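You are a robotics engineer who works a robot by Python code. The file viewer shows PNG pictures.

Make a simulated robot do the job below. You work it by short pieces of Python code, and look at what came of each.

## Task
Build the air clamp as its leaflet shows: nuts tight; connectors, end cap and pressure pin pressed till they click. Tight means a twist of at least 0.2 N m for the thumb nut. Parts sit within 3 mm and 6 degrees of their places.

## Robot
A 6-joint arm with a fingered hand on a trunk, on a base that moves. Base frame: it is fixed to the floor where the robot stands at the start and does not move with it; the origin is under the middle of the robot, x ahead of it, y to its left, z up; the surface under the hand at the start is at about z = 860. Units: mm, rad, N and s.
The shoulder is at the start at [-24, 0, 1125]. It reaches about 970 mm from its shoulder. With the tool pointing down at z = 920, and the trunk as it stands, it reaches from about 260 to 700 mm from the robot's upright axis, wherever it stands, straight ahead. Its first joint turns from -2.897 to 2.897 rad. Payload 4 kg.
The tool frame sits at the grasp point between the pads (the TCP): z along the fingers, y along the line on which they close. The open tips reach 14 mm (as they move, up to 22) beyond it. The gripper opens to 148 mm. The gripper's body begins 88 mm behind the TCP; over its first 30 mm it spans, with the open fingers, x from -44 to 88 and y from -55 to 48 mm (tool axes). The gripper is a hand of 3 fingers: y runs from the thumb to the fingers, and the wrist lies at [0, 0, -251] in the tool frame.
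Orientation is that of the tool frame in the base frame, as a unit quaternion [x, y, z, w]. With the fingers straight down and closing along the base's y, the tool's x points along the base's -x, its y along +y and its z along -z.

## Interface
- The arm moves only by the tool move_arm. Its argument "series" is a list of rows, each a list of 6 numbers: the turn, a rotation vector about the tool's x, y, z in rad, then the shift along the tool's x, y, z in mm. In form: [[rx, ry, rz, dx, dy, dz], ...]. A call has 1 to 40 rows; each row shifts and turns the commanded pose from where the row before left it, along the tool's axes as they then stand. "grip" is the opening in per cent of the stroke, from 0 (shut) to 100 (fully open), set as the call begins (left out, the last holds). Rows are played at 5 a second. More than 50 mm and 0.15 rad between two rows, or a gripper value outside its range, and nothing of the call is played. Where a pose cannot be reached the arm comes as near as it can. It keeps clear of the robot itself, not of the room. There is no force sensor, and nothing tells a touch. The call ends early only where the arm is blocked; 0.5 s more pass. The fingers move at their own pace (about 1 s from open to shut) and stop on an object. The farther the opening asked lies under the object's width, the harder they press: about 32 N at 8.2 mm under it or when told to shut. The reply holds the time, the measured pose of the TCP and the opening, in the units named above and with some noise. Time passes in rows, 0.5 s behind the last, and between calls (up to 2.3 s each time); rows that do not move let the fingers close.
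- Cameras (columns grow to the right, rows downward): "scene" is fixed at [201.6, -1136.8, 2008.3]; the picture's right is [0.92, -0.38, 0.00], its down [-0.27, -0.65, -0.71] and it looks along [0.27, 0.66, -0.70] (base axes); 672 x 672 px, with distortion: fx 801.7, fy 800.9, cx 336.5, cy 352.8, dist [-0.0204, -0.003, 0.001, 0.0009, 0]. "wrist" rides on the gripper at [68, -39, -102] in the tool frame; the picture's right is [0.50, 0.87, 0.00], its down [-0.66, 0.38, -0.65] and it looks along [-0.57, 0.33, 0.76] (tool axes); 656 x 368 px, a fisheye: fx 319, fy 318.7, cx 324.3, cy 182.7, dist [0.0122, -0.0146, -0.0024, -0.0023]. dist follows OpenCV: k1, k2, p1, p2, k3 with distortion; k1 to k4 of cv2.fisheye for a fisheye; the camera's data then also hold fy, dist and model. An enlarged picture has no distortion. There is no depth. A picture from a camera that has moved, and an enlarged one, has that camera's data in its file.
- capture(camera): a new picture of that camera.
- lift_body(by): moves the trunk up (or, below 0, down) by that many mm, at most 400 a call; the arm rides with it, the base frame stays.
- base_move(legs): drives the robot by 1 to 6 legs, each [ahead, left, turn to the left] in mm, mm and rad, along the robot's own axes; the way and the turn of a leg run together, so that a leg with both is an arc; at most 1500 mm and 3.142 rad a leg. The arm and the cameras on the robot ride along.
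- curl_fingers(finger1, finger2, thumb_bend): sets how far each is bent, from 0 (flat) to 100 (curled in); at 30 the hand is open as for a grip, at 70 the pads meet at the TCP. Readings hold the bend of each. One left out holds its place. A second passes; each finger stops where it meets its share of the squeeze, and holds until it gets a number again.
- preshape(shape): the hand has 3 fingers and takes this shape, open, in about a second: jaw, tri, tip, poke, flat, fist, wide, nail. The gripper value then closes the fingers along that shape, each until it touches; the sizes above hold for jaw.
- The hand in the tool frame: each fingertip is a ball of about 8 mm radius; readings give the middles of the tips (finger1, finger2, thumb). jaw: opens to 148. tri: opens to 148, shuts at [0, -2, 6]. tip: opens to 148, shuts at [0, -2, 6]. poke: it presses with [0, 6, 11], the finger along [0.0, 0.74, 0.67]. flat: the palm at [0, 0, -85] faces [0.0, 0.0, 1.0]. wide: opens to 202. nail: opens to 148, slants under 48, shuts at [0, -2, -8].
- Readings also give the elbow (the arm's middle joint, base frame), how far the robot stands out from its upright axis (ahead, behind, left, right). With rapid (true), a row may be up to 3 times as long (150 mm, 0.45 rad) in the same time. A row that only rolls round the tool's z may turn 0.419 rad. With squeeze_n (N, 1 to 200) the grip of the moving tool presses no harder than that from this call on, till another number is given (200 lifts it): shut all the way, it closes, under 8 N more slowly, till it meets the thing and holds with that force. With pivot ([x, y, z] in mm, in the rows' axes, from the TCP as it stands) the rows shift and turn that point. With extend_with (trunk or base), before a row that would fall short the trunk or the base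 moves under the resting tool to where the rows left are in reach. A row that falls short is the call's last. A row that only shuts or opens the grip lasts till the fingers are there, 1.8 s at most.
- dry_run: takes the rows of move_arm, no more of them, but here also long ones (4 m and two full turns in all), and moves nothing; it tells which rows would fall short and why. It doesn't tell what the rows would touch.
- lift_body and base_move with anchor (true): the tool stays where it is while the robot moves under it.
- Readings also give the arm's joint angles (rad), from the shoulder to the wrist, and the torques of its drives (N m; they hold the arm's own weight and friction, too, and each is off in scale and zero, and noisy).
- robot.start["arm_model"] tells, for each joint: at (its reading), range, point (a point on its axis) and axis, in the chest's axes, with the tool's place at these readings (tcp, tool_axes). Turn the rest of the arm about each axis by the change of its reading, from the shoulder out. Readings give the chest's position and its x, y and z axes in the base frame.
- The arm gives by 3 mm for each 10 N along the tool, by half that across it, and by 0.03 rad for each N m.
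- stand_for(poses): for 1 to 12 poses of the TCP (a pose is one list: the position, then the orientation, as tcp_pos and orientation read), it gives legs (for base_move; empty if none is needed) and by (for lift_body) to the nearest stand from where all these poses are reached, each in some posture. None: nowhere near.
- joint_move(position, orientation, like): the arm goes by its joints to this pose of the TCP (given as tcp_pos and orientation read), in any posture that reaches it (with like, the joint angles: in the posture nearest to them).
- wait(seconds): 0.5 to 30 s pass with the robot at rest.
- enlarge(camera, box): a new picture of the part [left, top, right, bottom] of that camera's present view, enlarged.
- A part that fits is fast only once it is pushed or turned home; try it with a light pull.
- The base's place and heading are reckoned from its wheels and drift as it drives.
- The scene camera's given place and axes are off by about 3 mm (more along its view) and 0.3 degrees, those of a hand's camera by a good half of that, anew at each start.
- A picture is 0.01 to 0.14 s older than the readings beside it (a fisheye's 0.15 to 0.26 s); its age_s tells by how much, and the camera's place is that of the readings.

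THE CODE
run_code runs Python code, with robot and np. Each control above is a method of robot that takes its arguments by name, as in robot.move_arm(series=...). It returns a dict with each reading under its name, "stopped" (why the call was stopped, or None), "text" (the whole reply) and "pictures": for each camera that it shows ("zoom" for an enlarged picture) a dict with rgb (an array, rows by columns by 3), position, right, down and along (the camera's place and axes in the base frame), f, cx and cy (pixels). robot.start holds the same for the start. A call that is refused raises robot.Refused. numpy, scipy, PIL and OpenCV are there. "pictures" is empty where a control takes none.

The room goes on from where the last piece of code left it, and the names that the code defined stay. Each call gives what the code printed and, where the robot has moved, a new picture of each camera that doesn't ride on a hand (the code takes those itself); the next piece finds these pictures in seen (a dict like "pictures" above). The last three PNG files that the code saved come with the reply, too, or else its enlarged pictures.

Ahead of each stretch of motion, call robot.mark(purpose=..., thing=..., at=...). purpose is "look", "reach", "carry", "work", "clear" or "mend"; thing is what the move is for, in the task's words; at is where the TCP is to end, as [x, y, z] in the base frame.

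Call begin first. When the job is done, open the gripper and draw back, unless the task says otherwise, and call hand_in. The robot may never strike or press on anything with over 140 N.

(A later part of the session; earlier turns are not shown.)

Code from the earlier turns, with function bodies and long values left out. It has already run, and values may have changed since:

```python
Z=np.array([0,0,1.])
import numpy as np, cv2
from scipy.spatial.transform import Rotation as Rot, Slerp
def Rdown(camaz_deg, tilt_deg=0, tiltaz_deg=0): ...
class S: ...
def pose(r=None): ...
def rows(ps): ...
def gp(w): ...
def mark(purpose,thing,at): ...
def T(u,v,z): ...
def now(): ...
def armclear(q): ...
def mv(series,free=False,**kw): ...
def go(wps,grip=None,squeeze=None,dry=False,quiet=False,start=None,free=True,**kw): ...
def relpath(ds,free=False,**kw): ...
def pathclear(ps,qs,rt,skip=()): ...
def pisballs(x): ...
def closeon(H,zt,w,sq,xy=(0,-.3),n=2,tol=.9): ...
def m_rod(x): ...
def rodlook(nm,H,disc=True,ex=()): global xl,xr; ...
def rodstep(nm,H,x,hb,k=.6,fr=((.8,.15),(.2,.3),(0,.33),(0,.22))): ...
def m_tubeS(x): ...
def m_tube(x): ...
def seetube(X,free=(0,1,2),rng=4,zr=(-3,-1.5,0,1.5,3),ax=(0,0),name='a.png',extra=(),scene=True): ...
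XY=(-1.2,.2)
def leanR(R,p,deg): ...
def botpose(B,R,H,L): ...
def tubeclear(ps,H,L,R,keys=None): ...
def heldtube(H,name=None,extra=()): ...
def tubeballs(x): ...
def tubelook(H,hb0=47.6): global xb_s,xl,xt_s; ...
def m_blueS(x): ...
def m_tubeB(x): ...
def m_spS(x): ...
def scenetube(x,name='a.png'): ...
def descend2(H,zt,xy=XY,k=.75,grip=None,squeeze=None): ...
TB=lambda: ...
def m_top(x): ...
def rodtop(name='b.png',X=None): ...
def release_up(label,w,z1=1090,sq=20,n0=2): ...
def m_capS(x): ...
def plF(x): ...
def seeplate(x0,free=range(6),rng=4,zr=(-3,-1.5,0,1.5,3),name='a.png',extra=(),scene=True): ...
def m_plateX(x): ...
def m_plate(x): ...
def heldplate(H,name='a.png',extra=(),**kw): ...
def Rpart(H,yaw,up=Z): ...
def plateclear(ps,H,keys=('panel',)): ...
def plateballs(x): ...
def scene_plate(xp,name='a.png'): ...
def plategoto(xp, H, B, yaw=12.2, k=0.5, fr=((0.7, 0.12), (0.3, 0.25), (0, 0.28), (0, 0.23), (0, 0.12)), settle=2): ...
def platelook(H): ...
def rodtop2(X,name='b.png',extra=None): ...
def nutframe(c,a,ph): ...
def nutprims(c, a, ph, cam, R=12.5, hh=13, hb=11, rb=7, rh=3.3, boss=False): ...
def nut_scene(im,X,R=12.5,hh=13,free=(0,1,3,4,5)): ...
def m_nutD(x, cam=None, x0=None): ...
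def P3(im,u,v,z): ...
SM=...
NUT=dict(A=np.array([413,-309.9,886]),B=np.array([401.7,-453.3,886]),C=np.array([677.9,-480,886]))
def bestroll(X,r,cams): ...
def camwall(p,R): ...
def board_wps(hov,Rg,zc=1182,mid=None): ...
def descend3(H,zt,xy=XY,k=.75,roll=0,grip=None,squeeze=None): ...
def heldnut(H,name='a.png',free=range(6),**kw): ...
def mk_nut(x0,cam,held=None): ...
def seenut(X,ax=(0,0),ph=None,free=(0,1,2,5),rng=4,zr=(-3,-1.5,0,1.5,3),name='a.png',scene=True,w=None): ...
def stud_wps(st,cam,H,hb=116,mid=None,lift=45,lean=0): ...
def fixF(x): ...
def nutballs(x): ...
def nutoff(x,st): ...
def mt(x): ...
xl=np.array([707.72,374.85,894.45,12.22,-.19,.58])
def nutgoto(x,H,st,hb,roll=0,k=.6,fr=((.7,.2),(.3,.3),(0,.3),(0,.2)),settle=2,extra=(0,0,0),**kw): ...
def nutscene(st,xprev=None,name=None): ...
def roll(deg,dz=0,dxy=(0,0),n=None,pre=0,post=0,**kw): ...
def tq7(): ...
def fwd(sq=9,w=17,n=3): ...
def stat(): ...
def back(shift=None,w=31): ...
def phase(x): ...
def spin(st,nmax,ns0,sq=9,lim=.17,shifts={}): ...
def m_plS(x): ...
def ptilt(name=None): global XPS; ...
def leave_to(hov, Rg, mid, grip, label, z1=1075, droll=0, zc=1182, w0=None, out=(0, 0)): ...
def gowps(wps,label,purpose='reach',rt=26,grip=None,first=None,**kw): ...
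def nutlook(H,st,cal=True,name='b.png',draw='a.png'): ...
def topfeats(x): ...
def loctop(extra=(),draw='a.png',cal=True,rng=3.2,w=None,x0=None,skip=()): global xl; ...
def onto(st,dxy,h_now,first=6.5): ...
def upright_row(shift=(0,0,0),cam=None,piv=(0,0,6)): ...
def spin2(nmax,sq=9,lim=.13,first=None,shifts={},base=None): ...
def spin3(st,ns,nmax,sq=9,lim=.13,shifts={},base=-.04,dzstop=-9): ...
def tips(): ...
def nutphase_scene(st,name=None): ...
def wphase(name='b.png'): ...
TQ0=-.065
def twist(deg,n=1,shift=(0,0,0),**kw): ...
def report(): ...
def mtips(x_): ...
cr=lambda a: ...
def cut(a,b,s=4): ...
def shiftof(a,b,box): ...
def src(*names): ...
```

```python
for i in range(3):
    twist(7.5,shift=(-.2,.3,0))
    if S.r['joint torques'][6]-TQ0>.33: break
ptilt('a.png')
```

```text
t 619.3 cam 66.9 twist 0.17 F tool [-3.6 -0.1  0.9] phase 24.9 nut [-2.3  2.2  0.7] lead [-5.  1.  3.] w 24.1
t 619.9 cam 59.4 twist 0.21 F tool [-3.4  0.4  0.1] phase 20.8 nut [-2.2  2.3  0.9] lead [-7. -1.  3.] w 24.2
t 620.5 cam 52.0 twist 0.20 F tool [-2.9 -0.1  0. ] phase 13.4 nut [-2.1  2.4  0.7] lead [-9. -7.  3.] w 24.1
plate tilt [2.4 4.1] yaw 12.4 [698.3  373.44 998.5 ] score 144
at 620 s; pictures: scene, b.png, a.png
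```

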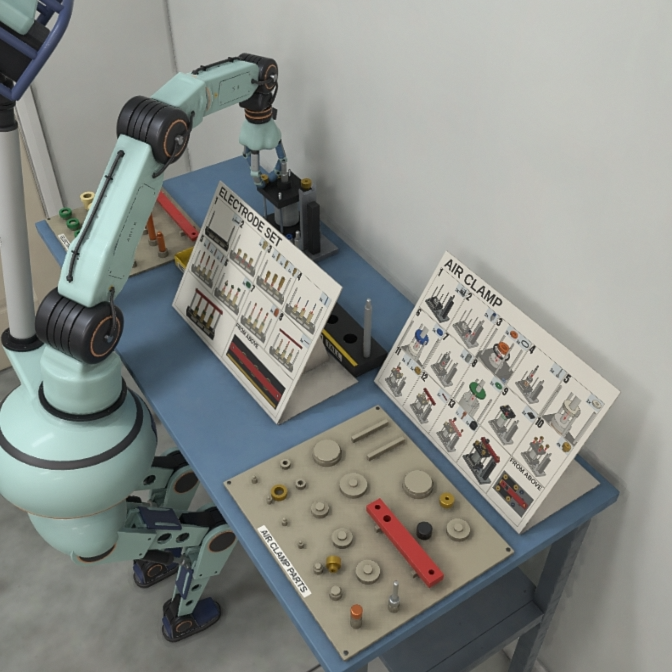

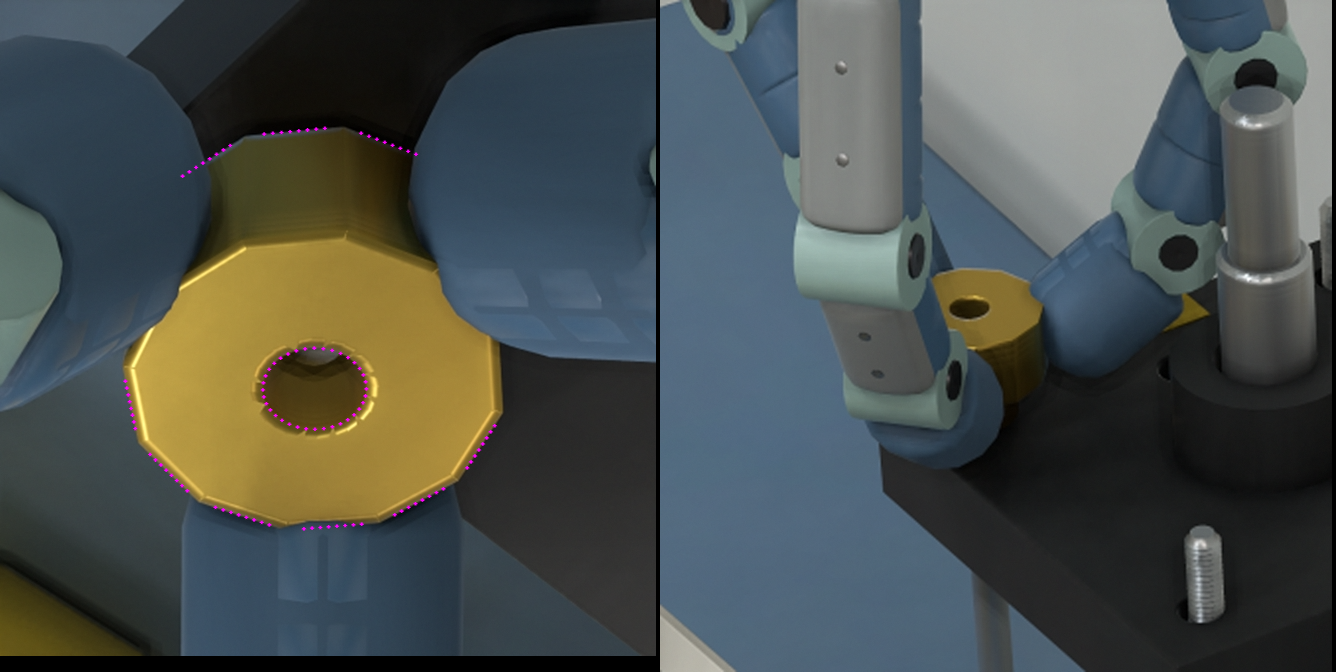

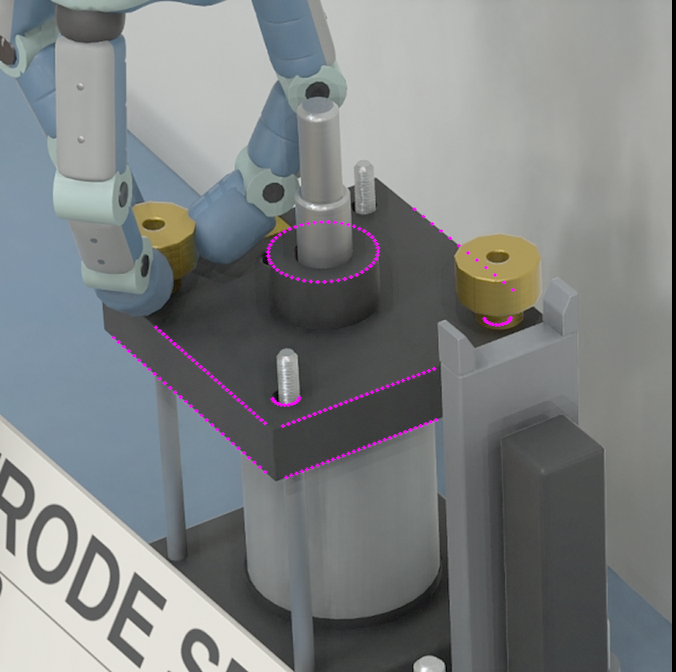

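```python
r=mv([[0]*6]+[[0,0,-np.radians(22),0,0,0]]*3+[[0]*6],grip=gp(40));report()
print((pose()[0]-S.cmd[0]).round(1))
```

```text
t 622.7 cam 117.4 twist 0.03 F tool [-1.   0.6  0.3] phase 16.7 nut [-3.3 -1.1  0.4] lead [ 1. -8.  4.] w 42.1
[-1.2  1.6 -0.3]
at 623 s; pictures: scene, b.png
```

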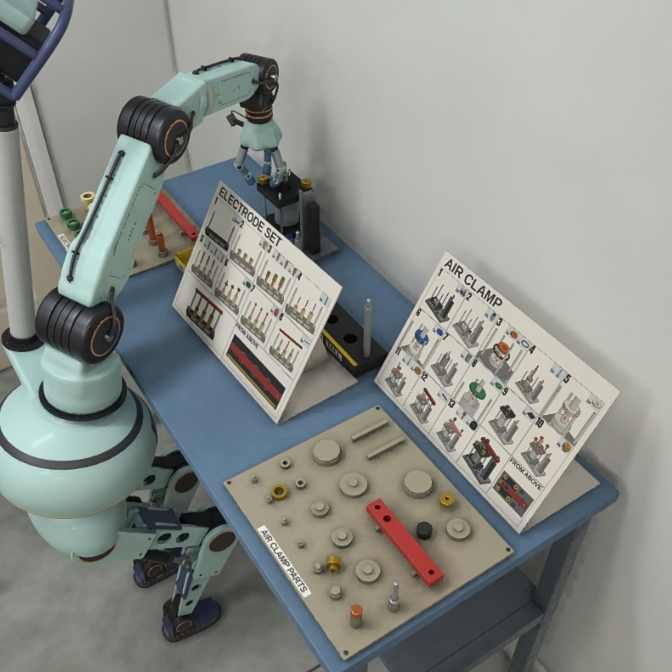

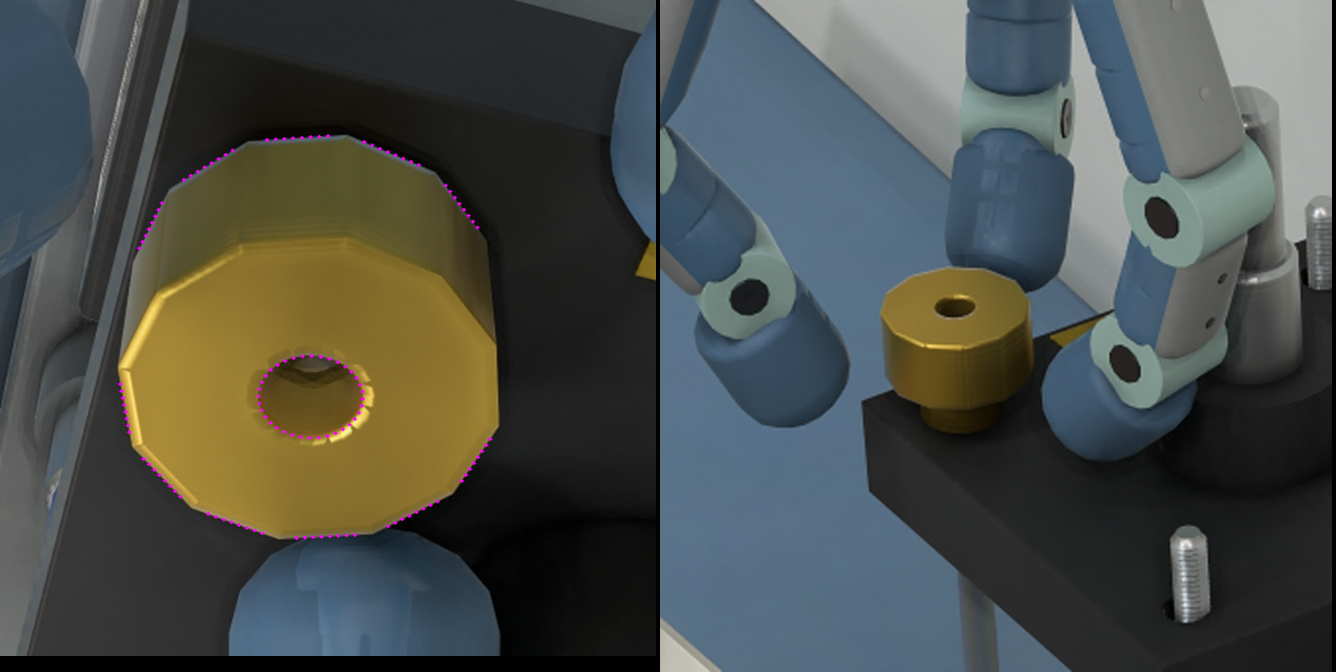

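```python
mark('work','thumb nut',S.cmd[0])
r=mv([[0,0,0,-1.5,-1.5,0]]+[[0]*6]*2,grip=gp(19.5),squeeze_n=200);report()
for d,sh in ((9,(.7,0,0)),(7,(1,0,0)),(6,(0,.4,0)),(6,(0,.4,0)),(6,(0,.4,0)),(6,(0,.4,0))):
    twist(d,shift=sh)
    if S.r['joint torques'][6]-TQ0>.33: break
```

```text
t 624.5 cam 117.4 twist 0.07 F tool [-2.8 -1.4  2.9] phase 16.8 nut [-1.7 -0.3 -0.7] lead [ 3. -8.  2.] w 23.6
t 625.2 cam 108.8 twist 0.07 F tool [-2.6  0.8  3.3] phase 16.0 nut [-2.3  0.4 -0.4] lead [ -4. -11.   4.] w 23.6
t 626.1 cam 101.9 twist 0.04 F tool [-2.3  2.2  4.5] phase 16.6 nut [-3.4  0.6 -0.3] lead [ -2. -17.   7.] w 23.2
t 627.0 cam 95.9 twist 0.14 F tool [0.1 2.  2.5] phase 16.0 nut [-3.7  0.1  0.1] lead [  4. -19.   9.] w 22.6
t 627.6 cam 90.1 twist 0.17 F tool [-0.2  3.1  3.3] phase 13.7 nut [-4.   0.3  0.4] lead [  5. -19.  10.] w 22.6
t 628.2 cam 83.6 twist 0.30 F tool [-0.2  4.2  3.3] phase 7.4 nut [-4.1  0.1  0.4] lead [  6. -19.  10.] w 22.7
t 628.7 cam 77.9 twist 0.26 F tool [-1.1  1.8  3.4] phase 2.6 nut [-4.2  0.1  0.4] lead [  7. -20.  10.] w 22.7
at 629 s; pictures: scene, b.png
```

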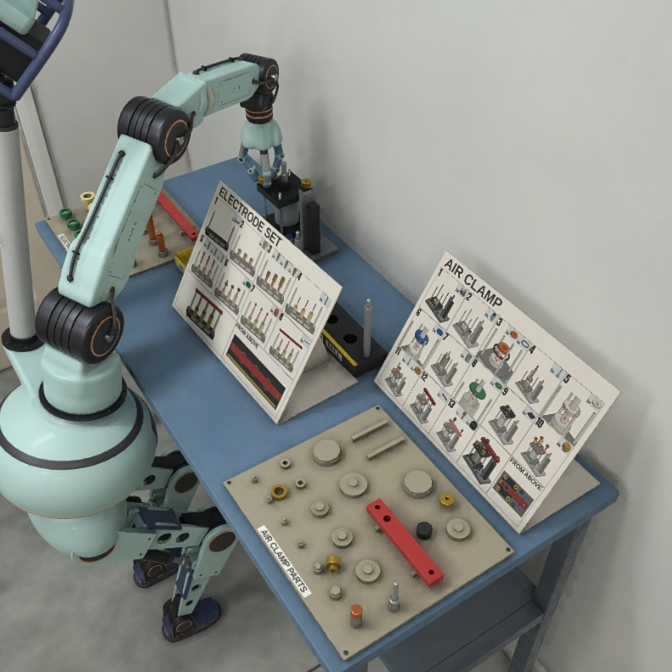

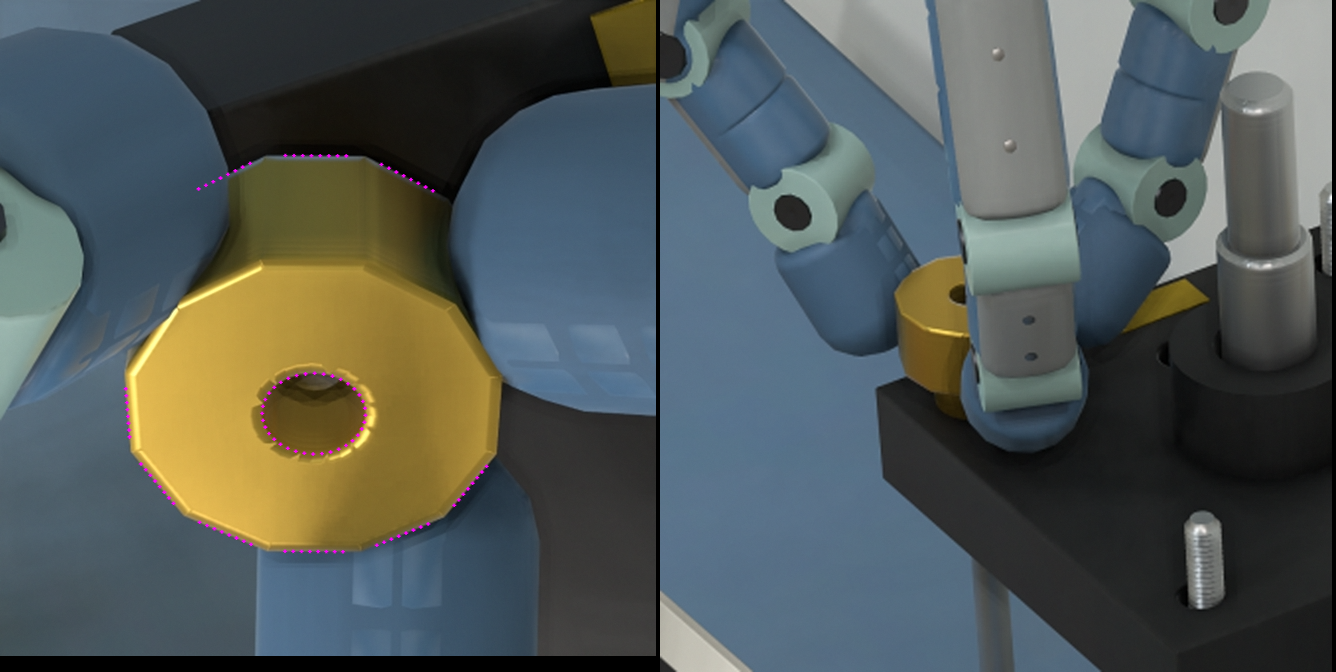

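```python
def avgtq(n=4):
    o=[]
    for i in range(n):
        now();o.append(S.r['joint torques'][6]-TQ0)
    print('twist samples',np.round(o,2),'t',S.r['time']);return np.mean(o)
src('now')
for d,sh in ((6,(0,.2,0)),(6,(0,.2,0)),(6,(0,.2,0)),(6,(0,0,0))):
    twist(d,shift=sh)
    if S.r['joint torques'][6]-TQ0>.38: break
```

```text
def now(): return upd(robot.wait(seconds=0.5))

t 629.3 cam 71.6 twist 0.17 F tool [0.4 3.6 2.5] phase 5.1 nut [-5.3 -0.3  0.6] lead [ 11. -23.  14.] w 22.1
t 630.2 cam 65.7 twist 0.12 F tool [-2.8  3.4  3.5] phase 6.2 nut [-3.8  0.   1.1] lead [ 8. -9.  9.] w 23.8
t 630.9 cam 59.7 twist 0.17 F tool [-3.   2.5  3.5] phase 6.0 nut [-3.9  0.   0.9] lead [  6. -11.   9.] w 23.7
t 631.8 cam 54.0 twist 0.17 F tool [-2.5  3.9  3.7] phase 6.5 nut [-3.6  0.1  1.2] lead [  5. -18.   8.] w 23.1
at 632 s; pictures: scene, b.png
```

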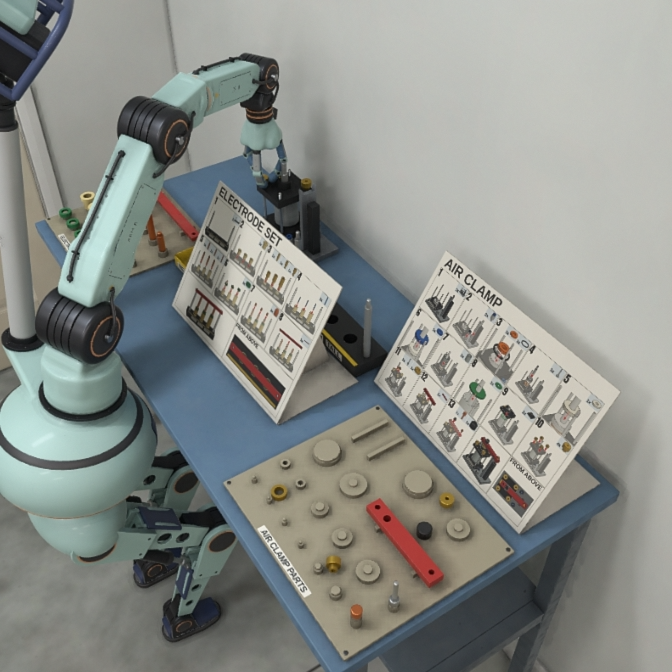

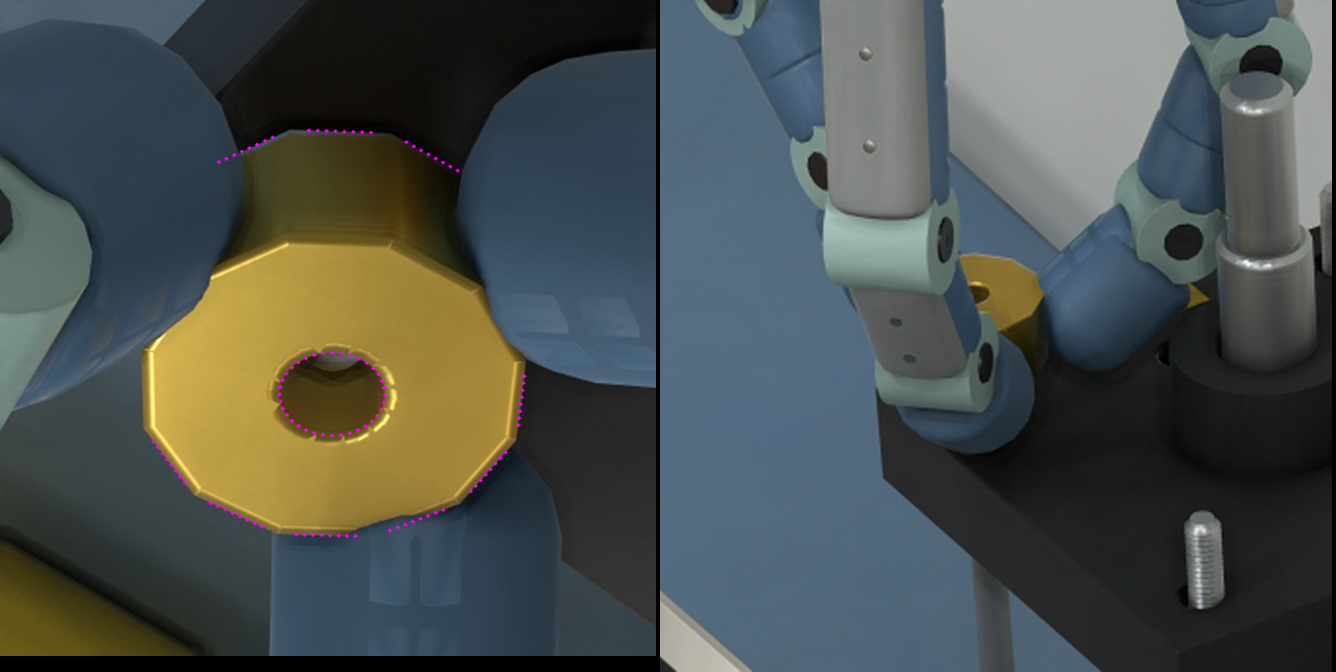

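```python
XC=np.array(NUT['C'],float)[:3];print(NUT, bestroll(XC,25.5,range(90,150,10)))
Rg=leanR(Rdown(115),XC,7);hov=XC-Rg[:,2]*33
r=release_up('thumb nut',43,1085,sq=20)
print(r['stopped'],r['tcp_pos'])
wps=board_wps(hov,Rg,mid=T(555,-490,1065))
ps,qs=go(wps,dry=True,blend=25);pathclear(ps,qs,26);print(min(armclear(q) for q in qs),len(ps))
```

```text
{'A': array([ 413. , -309.9,  886. ]), 'B': array([ 401.7, -453.3,  886. ]), 'C': array([ 677.9, -480. ,  886. ])} [(90, 4.5, 'pedT'), (100, 8.4, 'pedT'), (110, 12.6, 'pedT'), (120, 13.9, 'pedT'), (130, 9.6, 'pedT'), (140, 5.6, 'pedT')]
None [665.8, 405.2, 1084.7]
ik err 0.0 margins [1.82, 1.16, 0.63, 2.69, 0.36, 1.15] end [1.03, 0.9, 0.0, 0.76, 0.17, 1.26, -0.79] rows 26
every row is in reach
min clear (29.3, 'rod', 'f1') at row 0 of 26 | leaflet 44.2 at 10
44.2 27
at 635 s; pictures: scene
```

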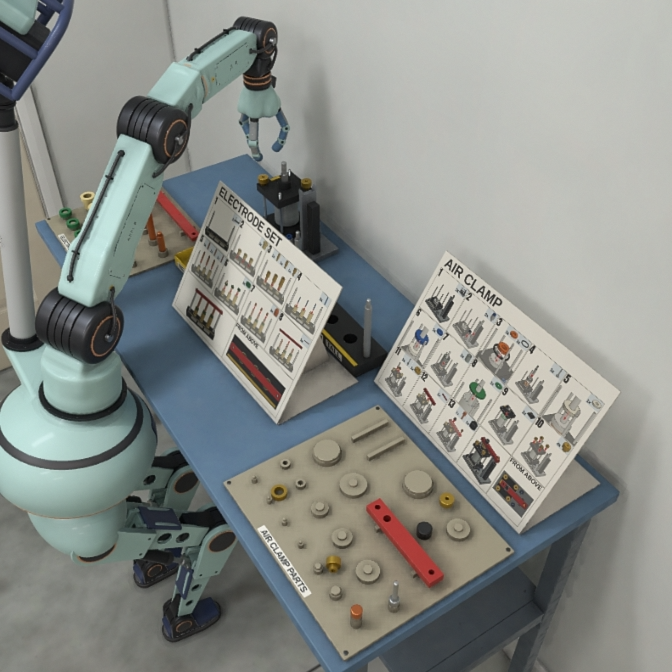

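```python
gowps(wps,'thumb nut',grip=gp(37),blend=25)
H,pv,x=seenut(XC)
print(x.round(2),(pose()[0]-S.cmd[0]).round(1))
```

```text
ik err 0.0 margins [1.82, 1.16, 0.63, 2.69, 0.36, 1.15] end [1.03, 0.9, 0.0, 0.76, 0.17, 1.26, -0.79] rows 26
every row is in reach
min clear (29.3, 'rod', 'f1') at row 0 of 26 | leaflet 44.2 at 10
at [ 673.7 -474.3  918.7] err [-1.4  2.8 -0.1] rot err [1.0, -1.0, 2.0] cmd err [-0.2  0.1 -0.1] w 36.4 t 640.8
fit [675.6, -482.41, 886.29, 0.0, 0.0, 8.71] sd [0.01, 0.02, 0.04, 0.18] n 124 / 124 inl 124 med 0.020
in tool [-5.27 -0.51 33.21] [-0.077, 0.093, -0.993] t 641.3
[ 675.6  -482.41  886.29    0.      0.      8.71] [-1.2  2.6  0.2]
at 641 s; pictures: scene, a.png
```

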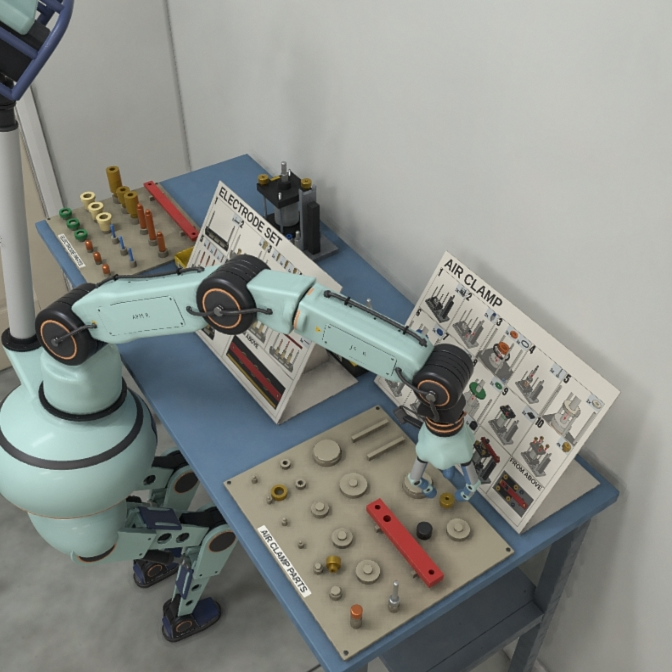

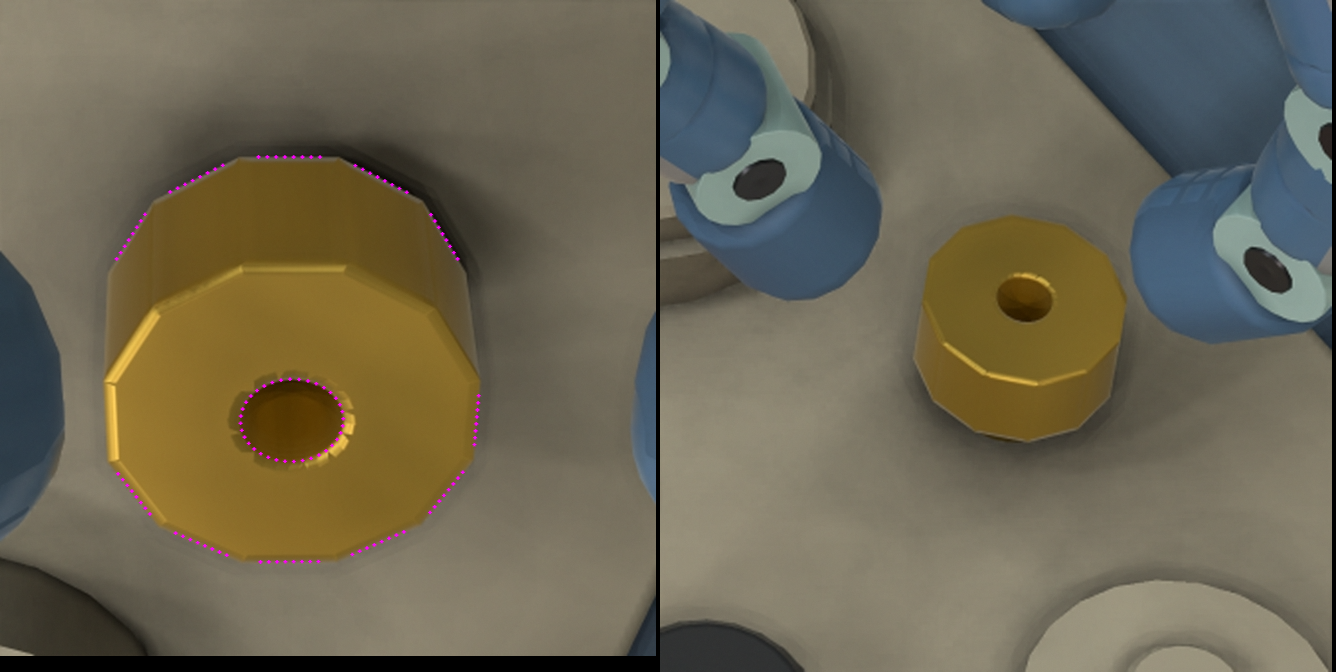

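```python
def descend4(H,zt,Rn,xy=XY,k=.75,grip=None,squeeze=None,dry=False):
    p_,R_=S.cmd;X=p_+R_@H[0]+k*(pose()[0]-p_);pn=X-Rn@np.array([*xy,zt]);d=pn-p_;ps=[(p_,R_)];a=b=0
    sl=Slerp([0,1],Rot.from_matrix([R_,Rn]))
    for a_,b_ in ((.45,.17),(.4,.28),(.15,.28),(0,.18),(0,.09)):
        a=min(1,a+a_);b+=b_;ps.append((p_+d*[a,a,b],sl(a).as_matrix()))
    if dry: print(robot.dry_run(series=rows(ps))['text'][:300]);return
    return mv(rows(ps)+[[0]*6]*2,grip=grip,squeeze_n=squeeze)
Rn=leanR(Rdown(114),XC,3.5)
descend4(H,1.2,Rn,dry=True)
mark('reach','thumb nut',x[:3])
r=descend4(H,1.2,Rn);print(r['stopped'])
H,pv,x=seenut(x[:3],ph=x[5]);print((pose()[0]-S.cmd[0]).round(1))
```

```text
every row is in reach
fingertips at the last pose, as now bent (base frame): [[690.0, -459.0, 881.0], [686.0, -503.0, 883.0], [649.0, -478.0, 880.0]]
None
fit [676.61, -482.33, 886.84, 0.0, 0.0, 8.79] sd [0.01, 0.01, 0.02, 0.11] n 124 / 124 inl 124 med 0.011
in tool [-2.07  2.6   0.67] [-0.042, 0.046, -0.998] t 642.8
[-1.5  1.9 -0.1]
at 643 s; pictures: scene, a.png
```

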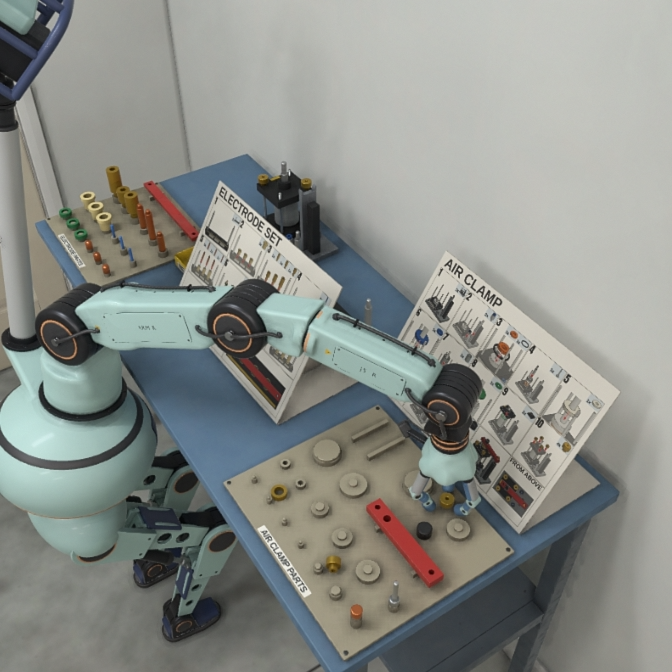

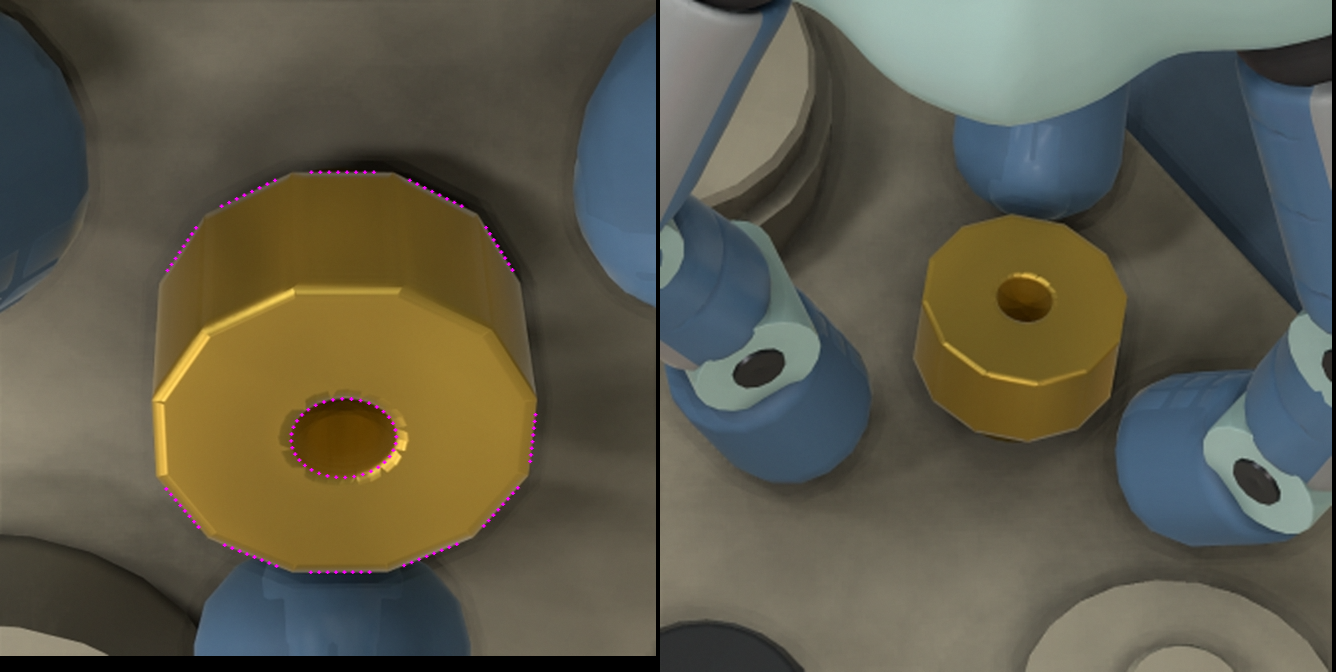

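```python
closeon(H,0.6,18,8,xy=(-1.3,.5))
H,pv,x=heldnut(H)
for k_ in ('pedC',): SM.pop(k_,None)
wps=stud_wps('r2',143,H,hb=120,mid=T(555,-470,1100))
ps,qs=go(wps,dry=True,step=44,acc=14,blend=25);pathclear(ps,qs,18);print(min(armclear(q) for q in qs),len(ps),camwall(*ps[-1]))
```

```text
tips [[15.0, 8.7, 5.1], [-16.0, 9.5, 4.8], [-1.1, -18.8, 5.3]] centre [-0.7 -0.5  5.1] r 18.3 w 22.3 [65.0, 65.0, 64.0]
fit [677.03, -482.49, 886.72, -3.67, 13.93, 8.32] sd [0.01, 0.01, 0.02, 0.97, 0.9, 0.13] n 108 / 108 inl 108 med 0.010
in tool [-1.71  0.9  -0.  ] [-0.028, 0.042, -0.999] t 643.9
ik err 0.0 margins [1.83, 1.03, 0.46, 2.7, 0.34, 2.24] end [-0.48, 0.73, 0.0, 0.63, -0.12, 1.58, 0.24] rows 30
every row is in reach
min clear (16.2, 'rod', 'th') at row 30 of 30 | leaflet 51.2 at 11
51.2 31 114.5687231286247
at 644 s; pictures: scene, a.png
```

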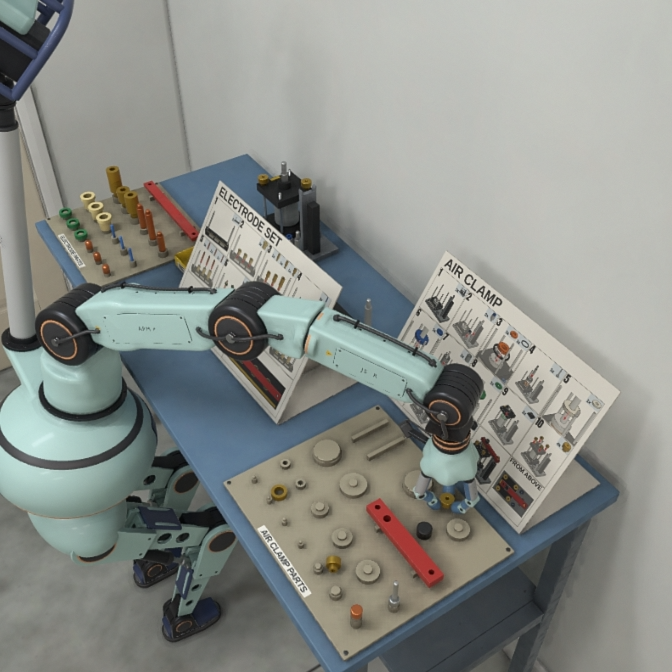

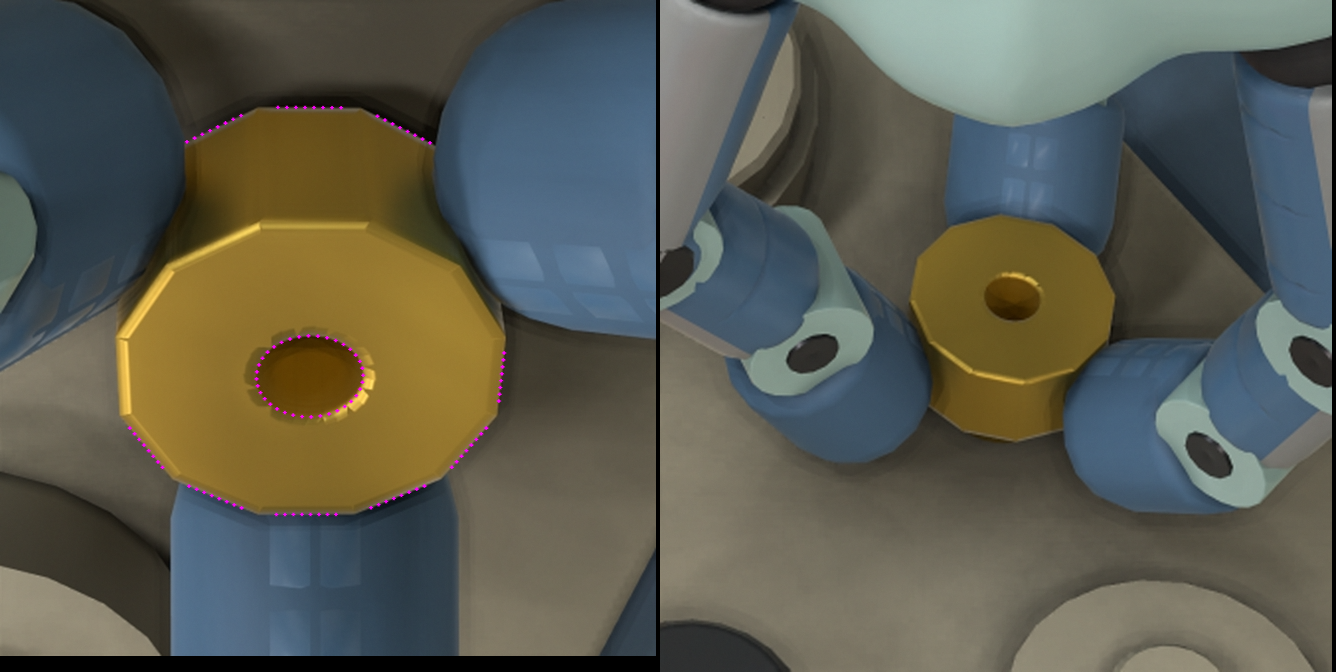

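```python
gowps(wps,'thumb nut','carry',rt=18,step=44,acc=14,blend=25)
H,x=nutlook(H,'r2');print(xl.round(2),(pose()[0]-S.cmd[0]).round(1))
```

```text
ik err 0.0 margins [1.83, 1.03, 0.46, 2.7, 0.34, 2.24] end [-0.48, 0.73, 0.0, 0.63, -0.12, 1.58, 0.24] rows 30
every row is in reach
min clear (16.2, 'rod', 'th') at row 30 of 30 | leaflet 51.2 at 11
at [ 734.5  422.9 1035.7] err [1.9 4.2 1.9] rot err [2.0, -5.0, 2.0] cmd err [0.2 0.  0.1] w 21.5 t 650.4
fit [736.06, 421.44, 1035.63, -27.43, 8.61, 8.09] sd [0.03, 0.02, 0.04, 1.36, 1.41, 0.22] n 106 / 108 inl 98 med 0.018
in tool [-2.15  0.78 -0.13] [-0.012, 0.023, -1.0] t 650.9
fit [709.1, 376.43, 893.12, 13.06, 0.0, 0.0, -0.16, 0.17, 0.35, -1.14, -2.17, 2.06] sd [0.02, 0.02, 0.03, 0.03, 0.02, 0.03, 0.04, 0.03, 0.62, 0.5] n 242 / 408 inl 226 med 0.030
[('r1', 16), ('r2', 59), ('r2lo', 29), ('r3', 67), ('r4', 5), ('boss', 56)]
nut bottom h 122.12 off stud [0.58 1.64] top off [0.02 1.81] tilt [-27.   9.] phase 8.1
[709.1  376.43 893.12  13.06   0.     0.  ] [1.8 4.4 1.5]
at 651 s; pictures: scene, b.png, a.png
```

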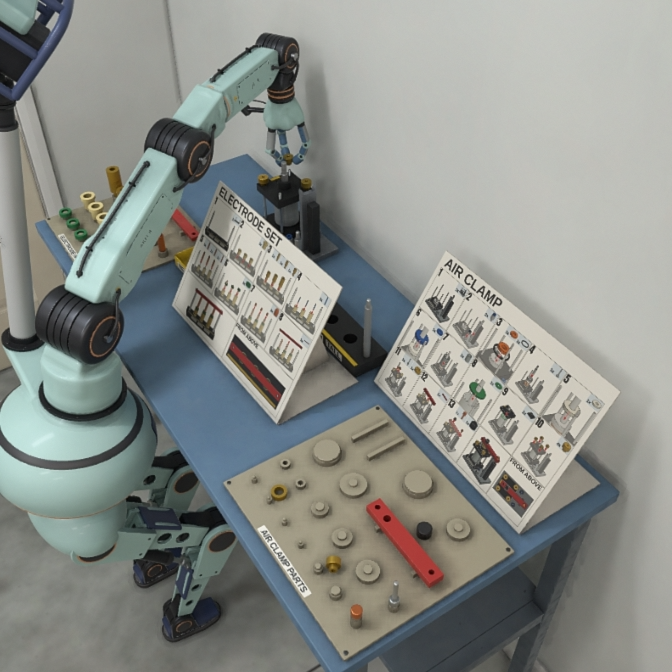

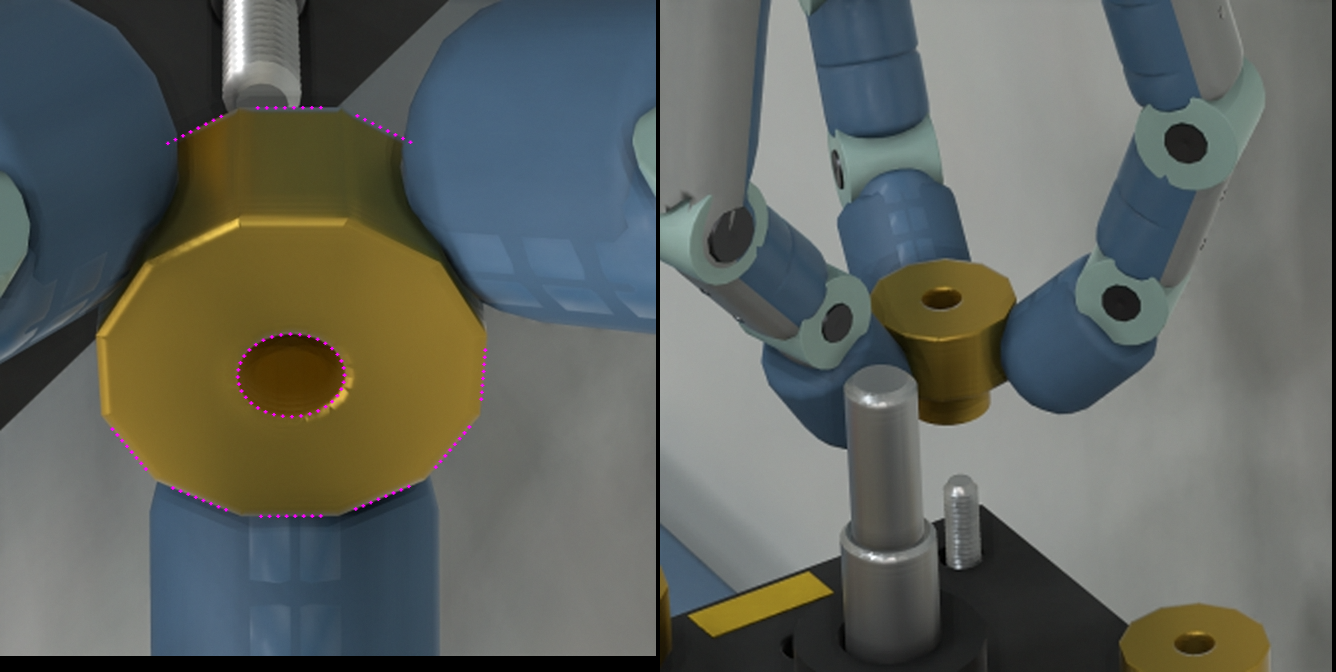

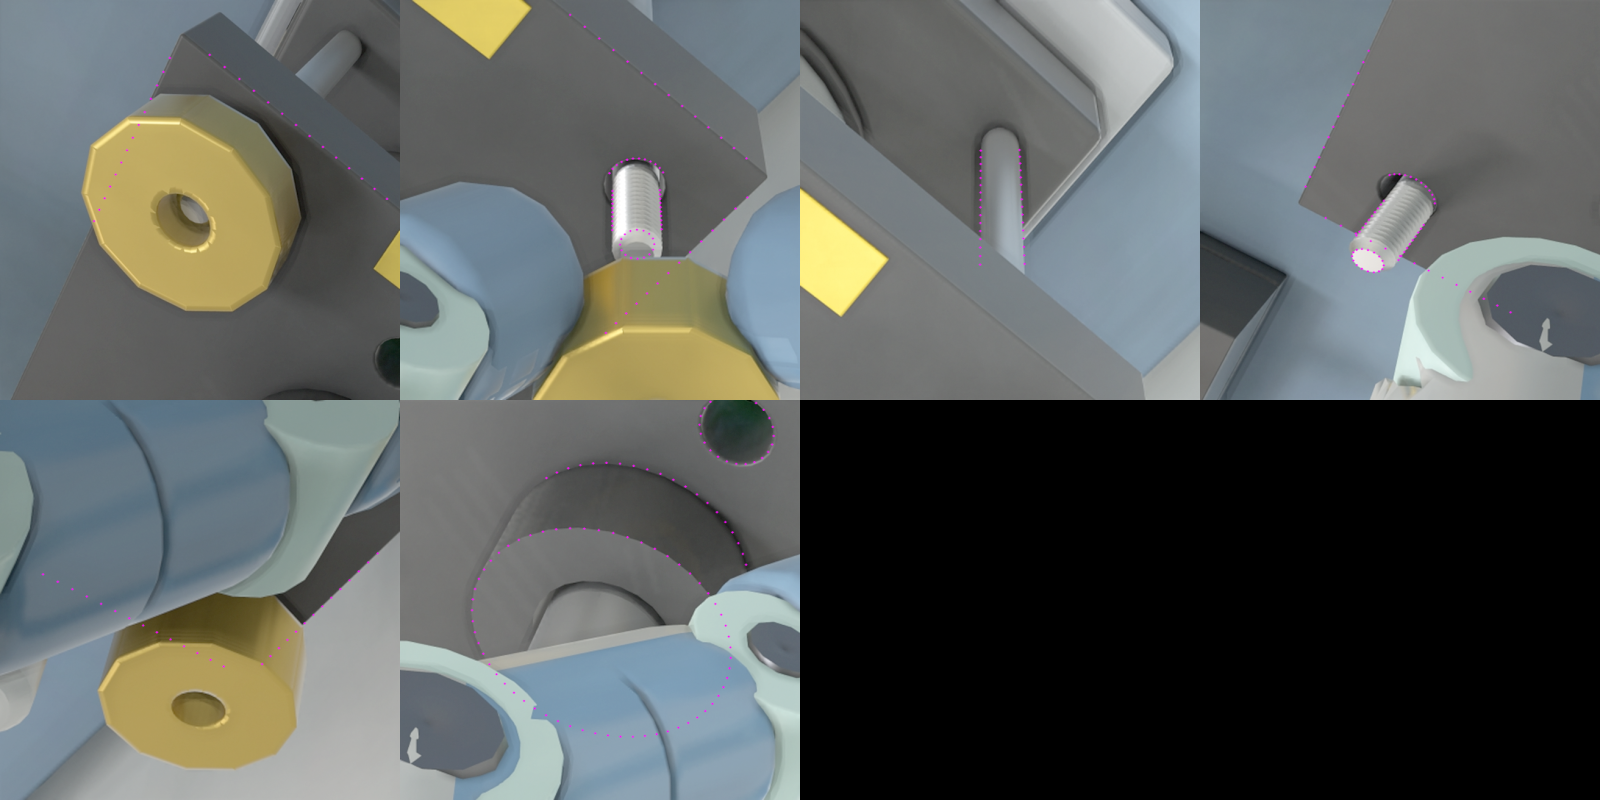

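```python
mark('carry','thumb nut',S.cmd[0]-Z*12)
nutgoto(x,H,'r2',110.3,roll=10)
H,x=nutlook(H,'r2');print(xl.round(2))
```

```text
at [733.9, 422.6, 1021.2] t 652.1 err [ 0.4  3.3 -1.8] cam 153.0
fit [735.83, 420.79, 1021.27, 7.28, -19.59, 16.86] sd [0.03, 0.01, 0.04, 1.5, 1.63, 0.23] n 106 / 108 inl 103 med 0.020
in tool [-2.57  0.62 -0.03] [-0.028, 0.015, -0.999] t 652.1
fit [707.97, 376.16, 891.94, 12.21, 0.0, 0.0, -0.69, 0.93, 0.62, -0.32, -1.69, 1.78] sd [0.02, 0.02, 0.02, 0.03, 0.02, 0.03, 0.04, 0.03, 0.62, 0.44] n 205 / 408 inl 198 med 0.028
[('r1', 13), ('r2', 24), ('r2lo', 20), ('r3', 73), ('boss', 65)]
nut bottom h 108.93 off stud [0.14 2.22] top off [0.29 1.82] tilt [  7. -20.] phase 16.9
[707.97 376.16 891.94  12.21   0.     0.  ]
at 652 s; pictures: scene, b.png, a.png
```

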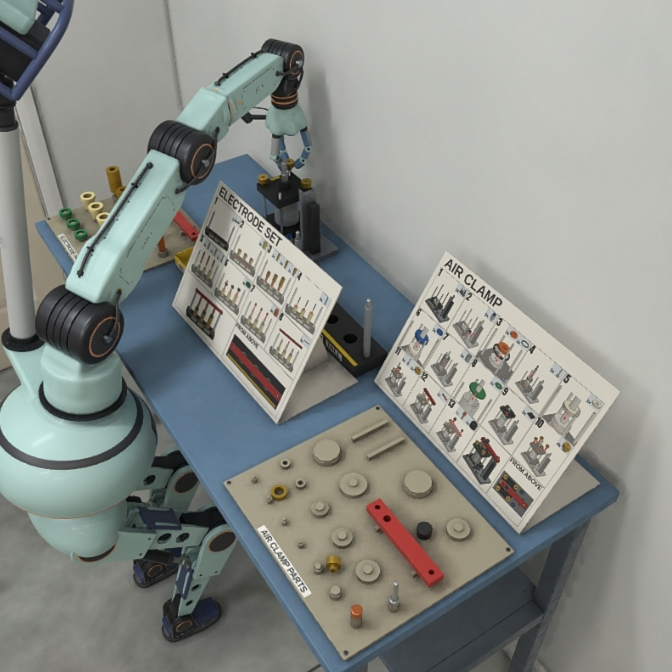

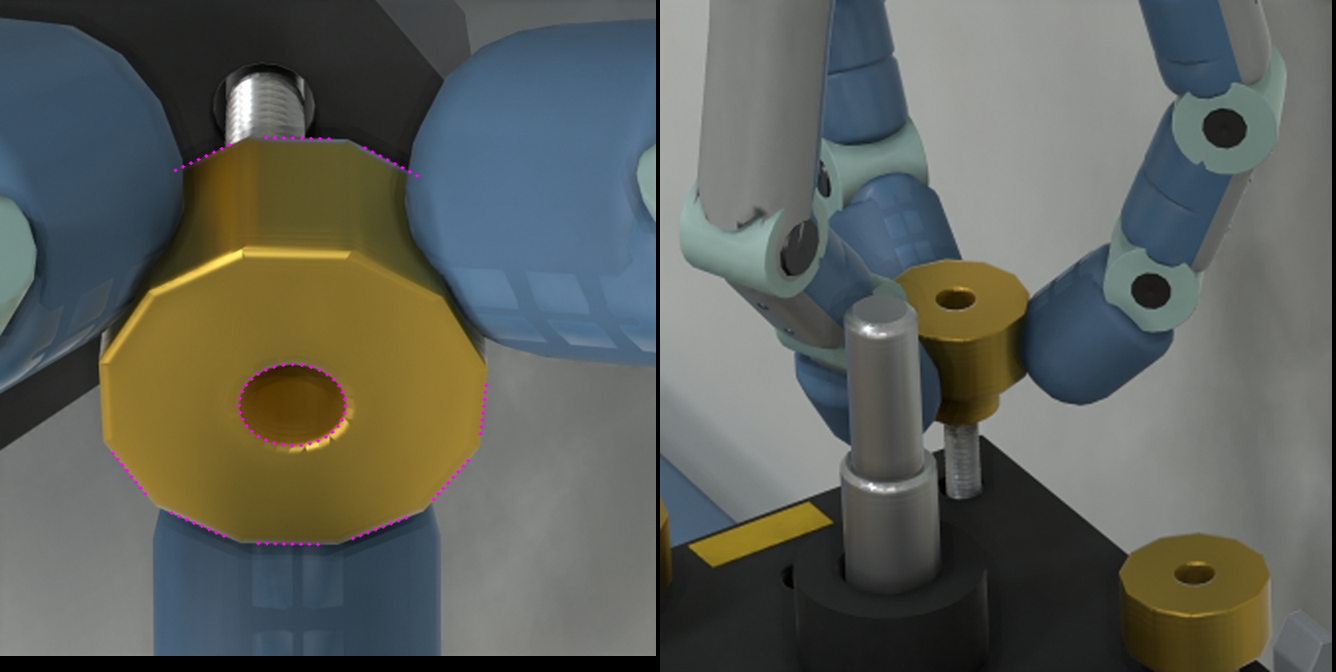

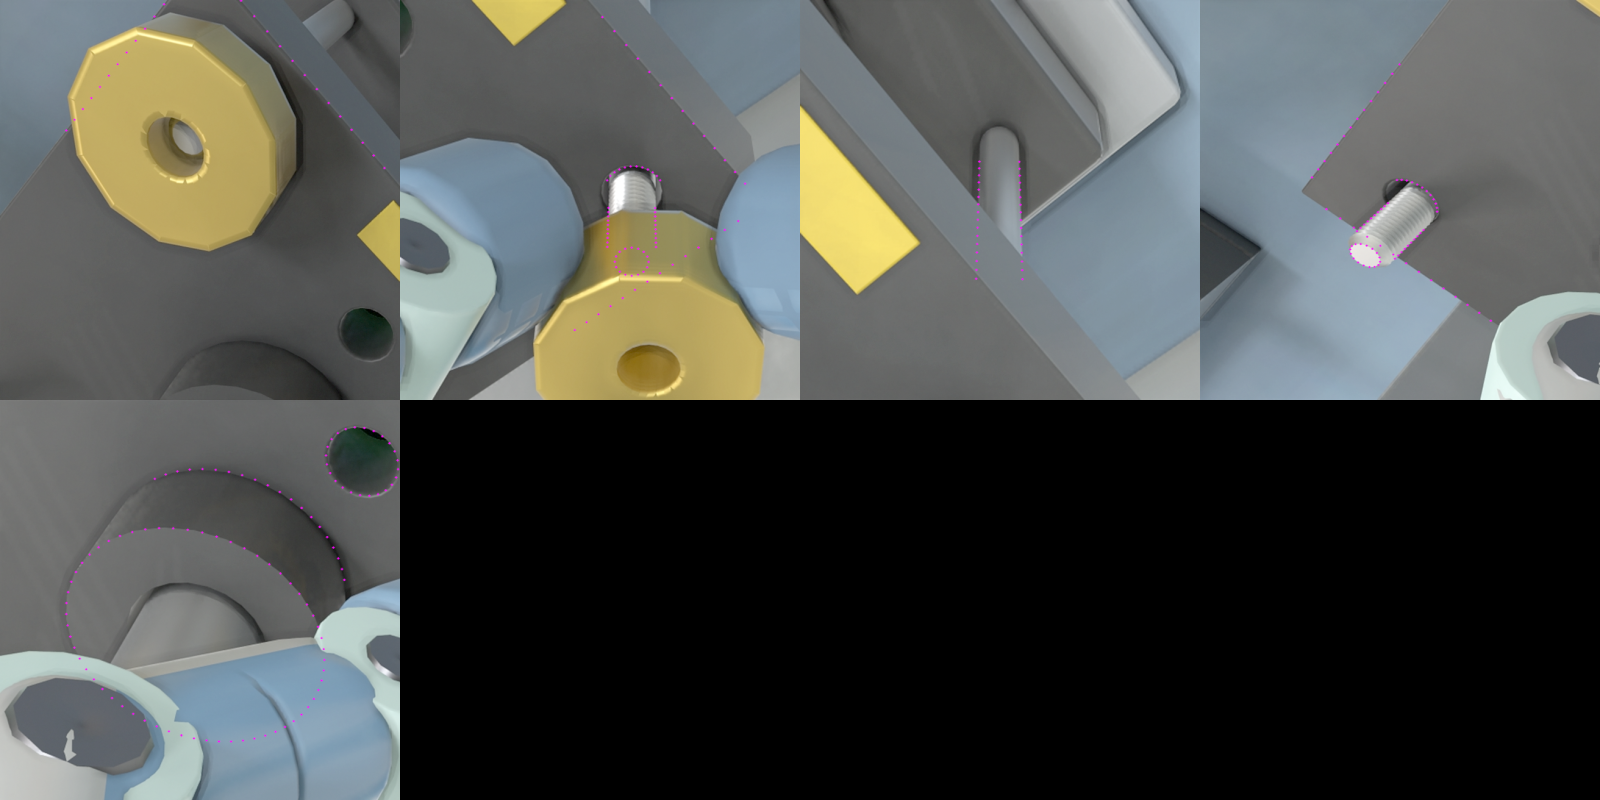

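```python
mark('carry','thumb nut',S.cmd[0]+[-.3,-1.8,0])
relpath([np.r_[-.3,-1.7,0.2],Z*0,Z*0]);print((pose()[0]-S.cmd[0]).round(1))
H,x=nutlook(H,'r2',draw=None)
```

```text
at [733.4, 421.5, 1023.3] w 21.9 t 652.8
[0.2 3.9 0.1]
fit [735.3, 419.72, 1023.46, 4.46, -20.49, 16.78] sd [0.02, 0.01, 0.03, 1.3, 1.42, 0.2] n 106 / 108 inl 103 med 0.018
in tool [-2.53  0.62 -0.12] [-0.027, 0.015, -1.0] t 652.8
fit [708.02, 377.24, 893.69, 12.21, 0.0, 0.0, -0.66, 0.78, 0.6, -0.38, -4.14, 0.64] sd [0.03, 0.02, 0.03, 0.03, 0.03, 0.03, 0.05, 0.04, 0.74, 0.54] n 207 / 408 inl 196 med 0.031
[('r1', 12), ('r2', 30), ('r2lo', 19), ('r3', 75), ('boss', 61)]
nut bottom h 109.37 off stud [-0.38  0.1 ] top off [-0.29 -0.31] tilt [  4. -20.] phase 16.8
at 653 s; pictures: scene, b.png
```

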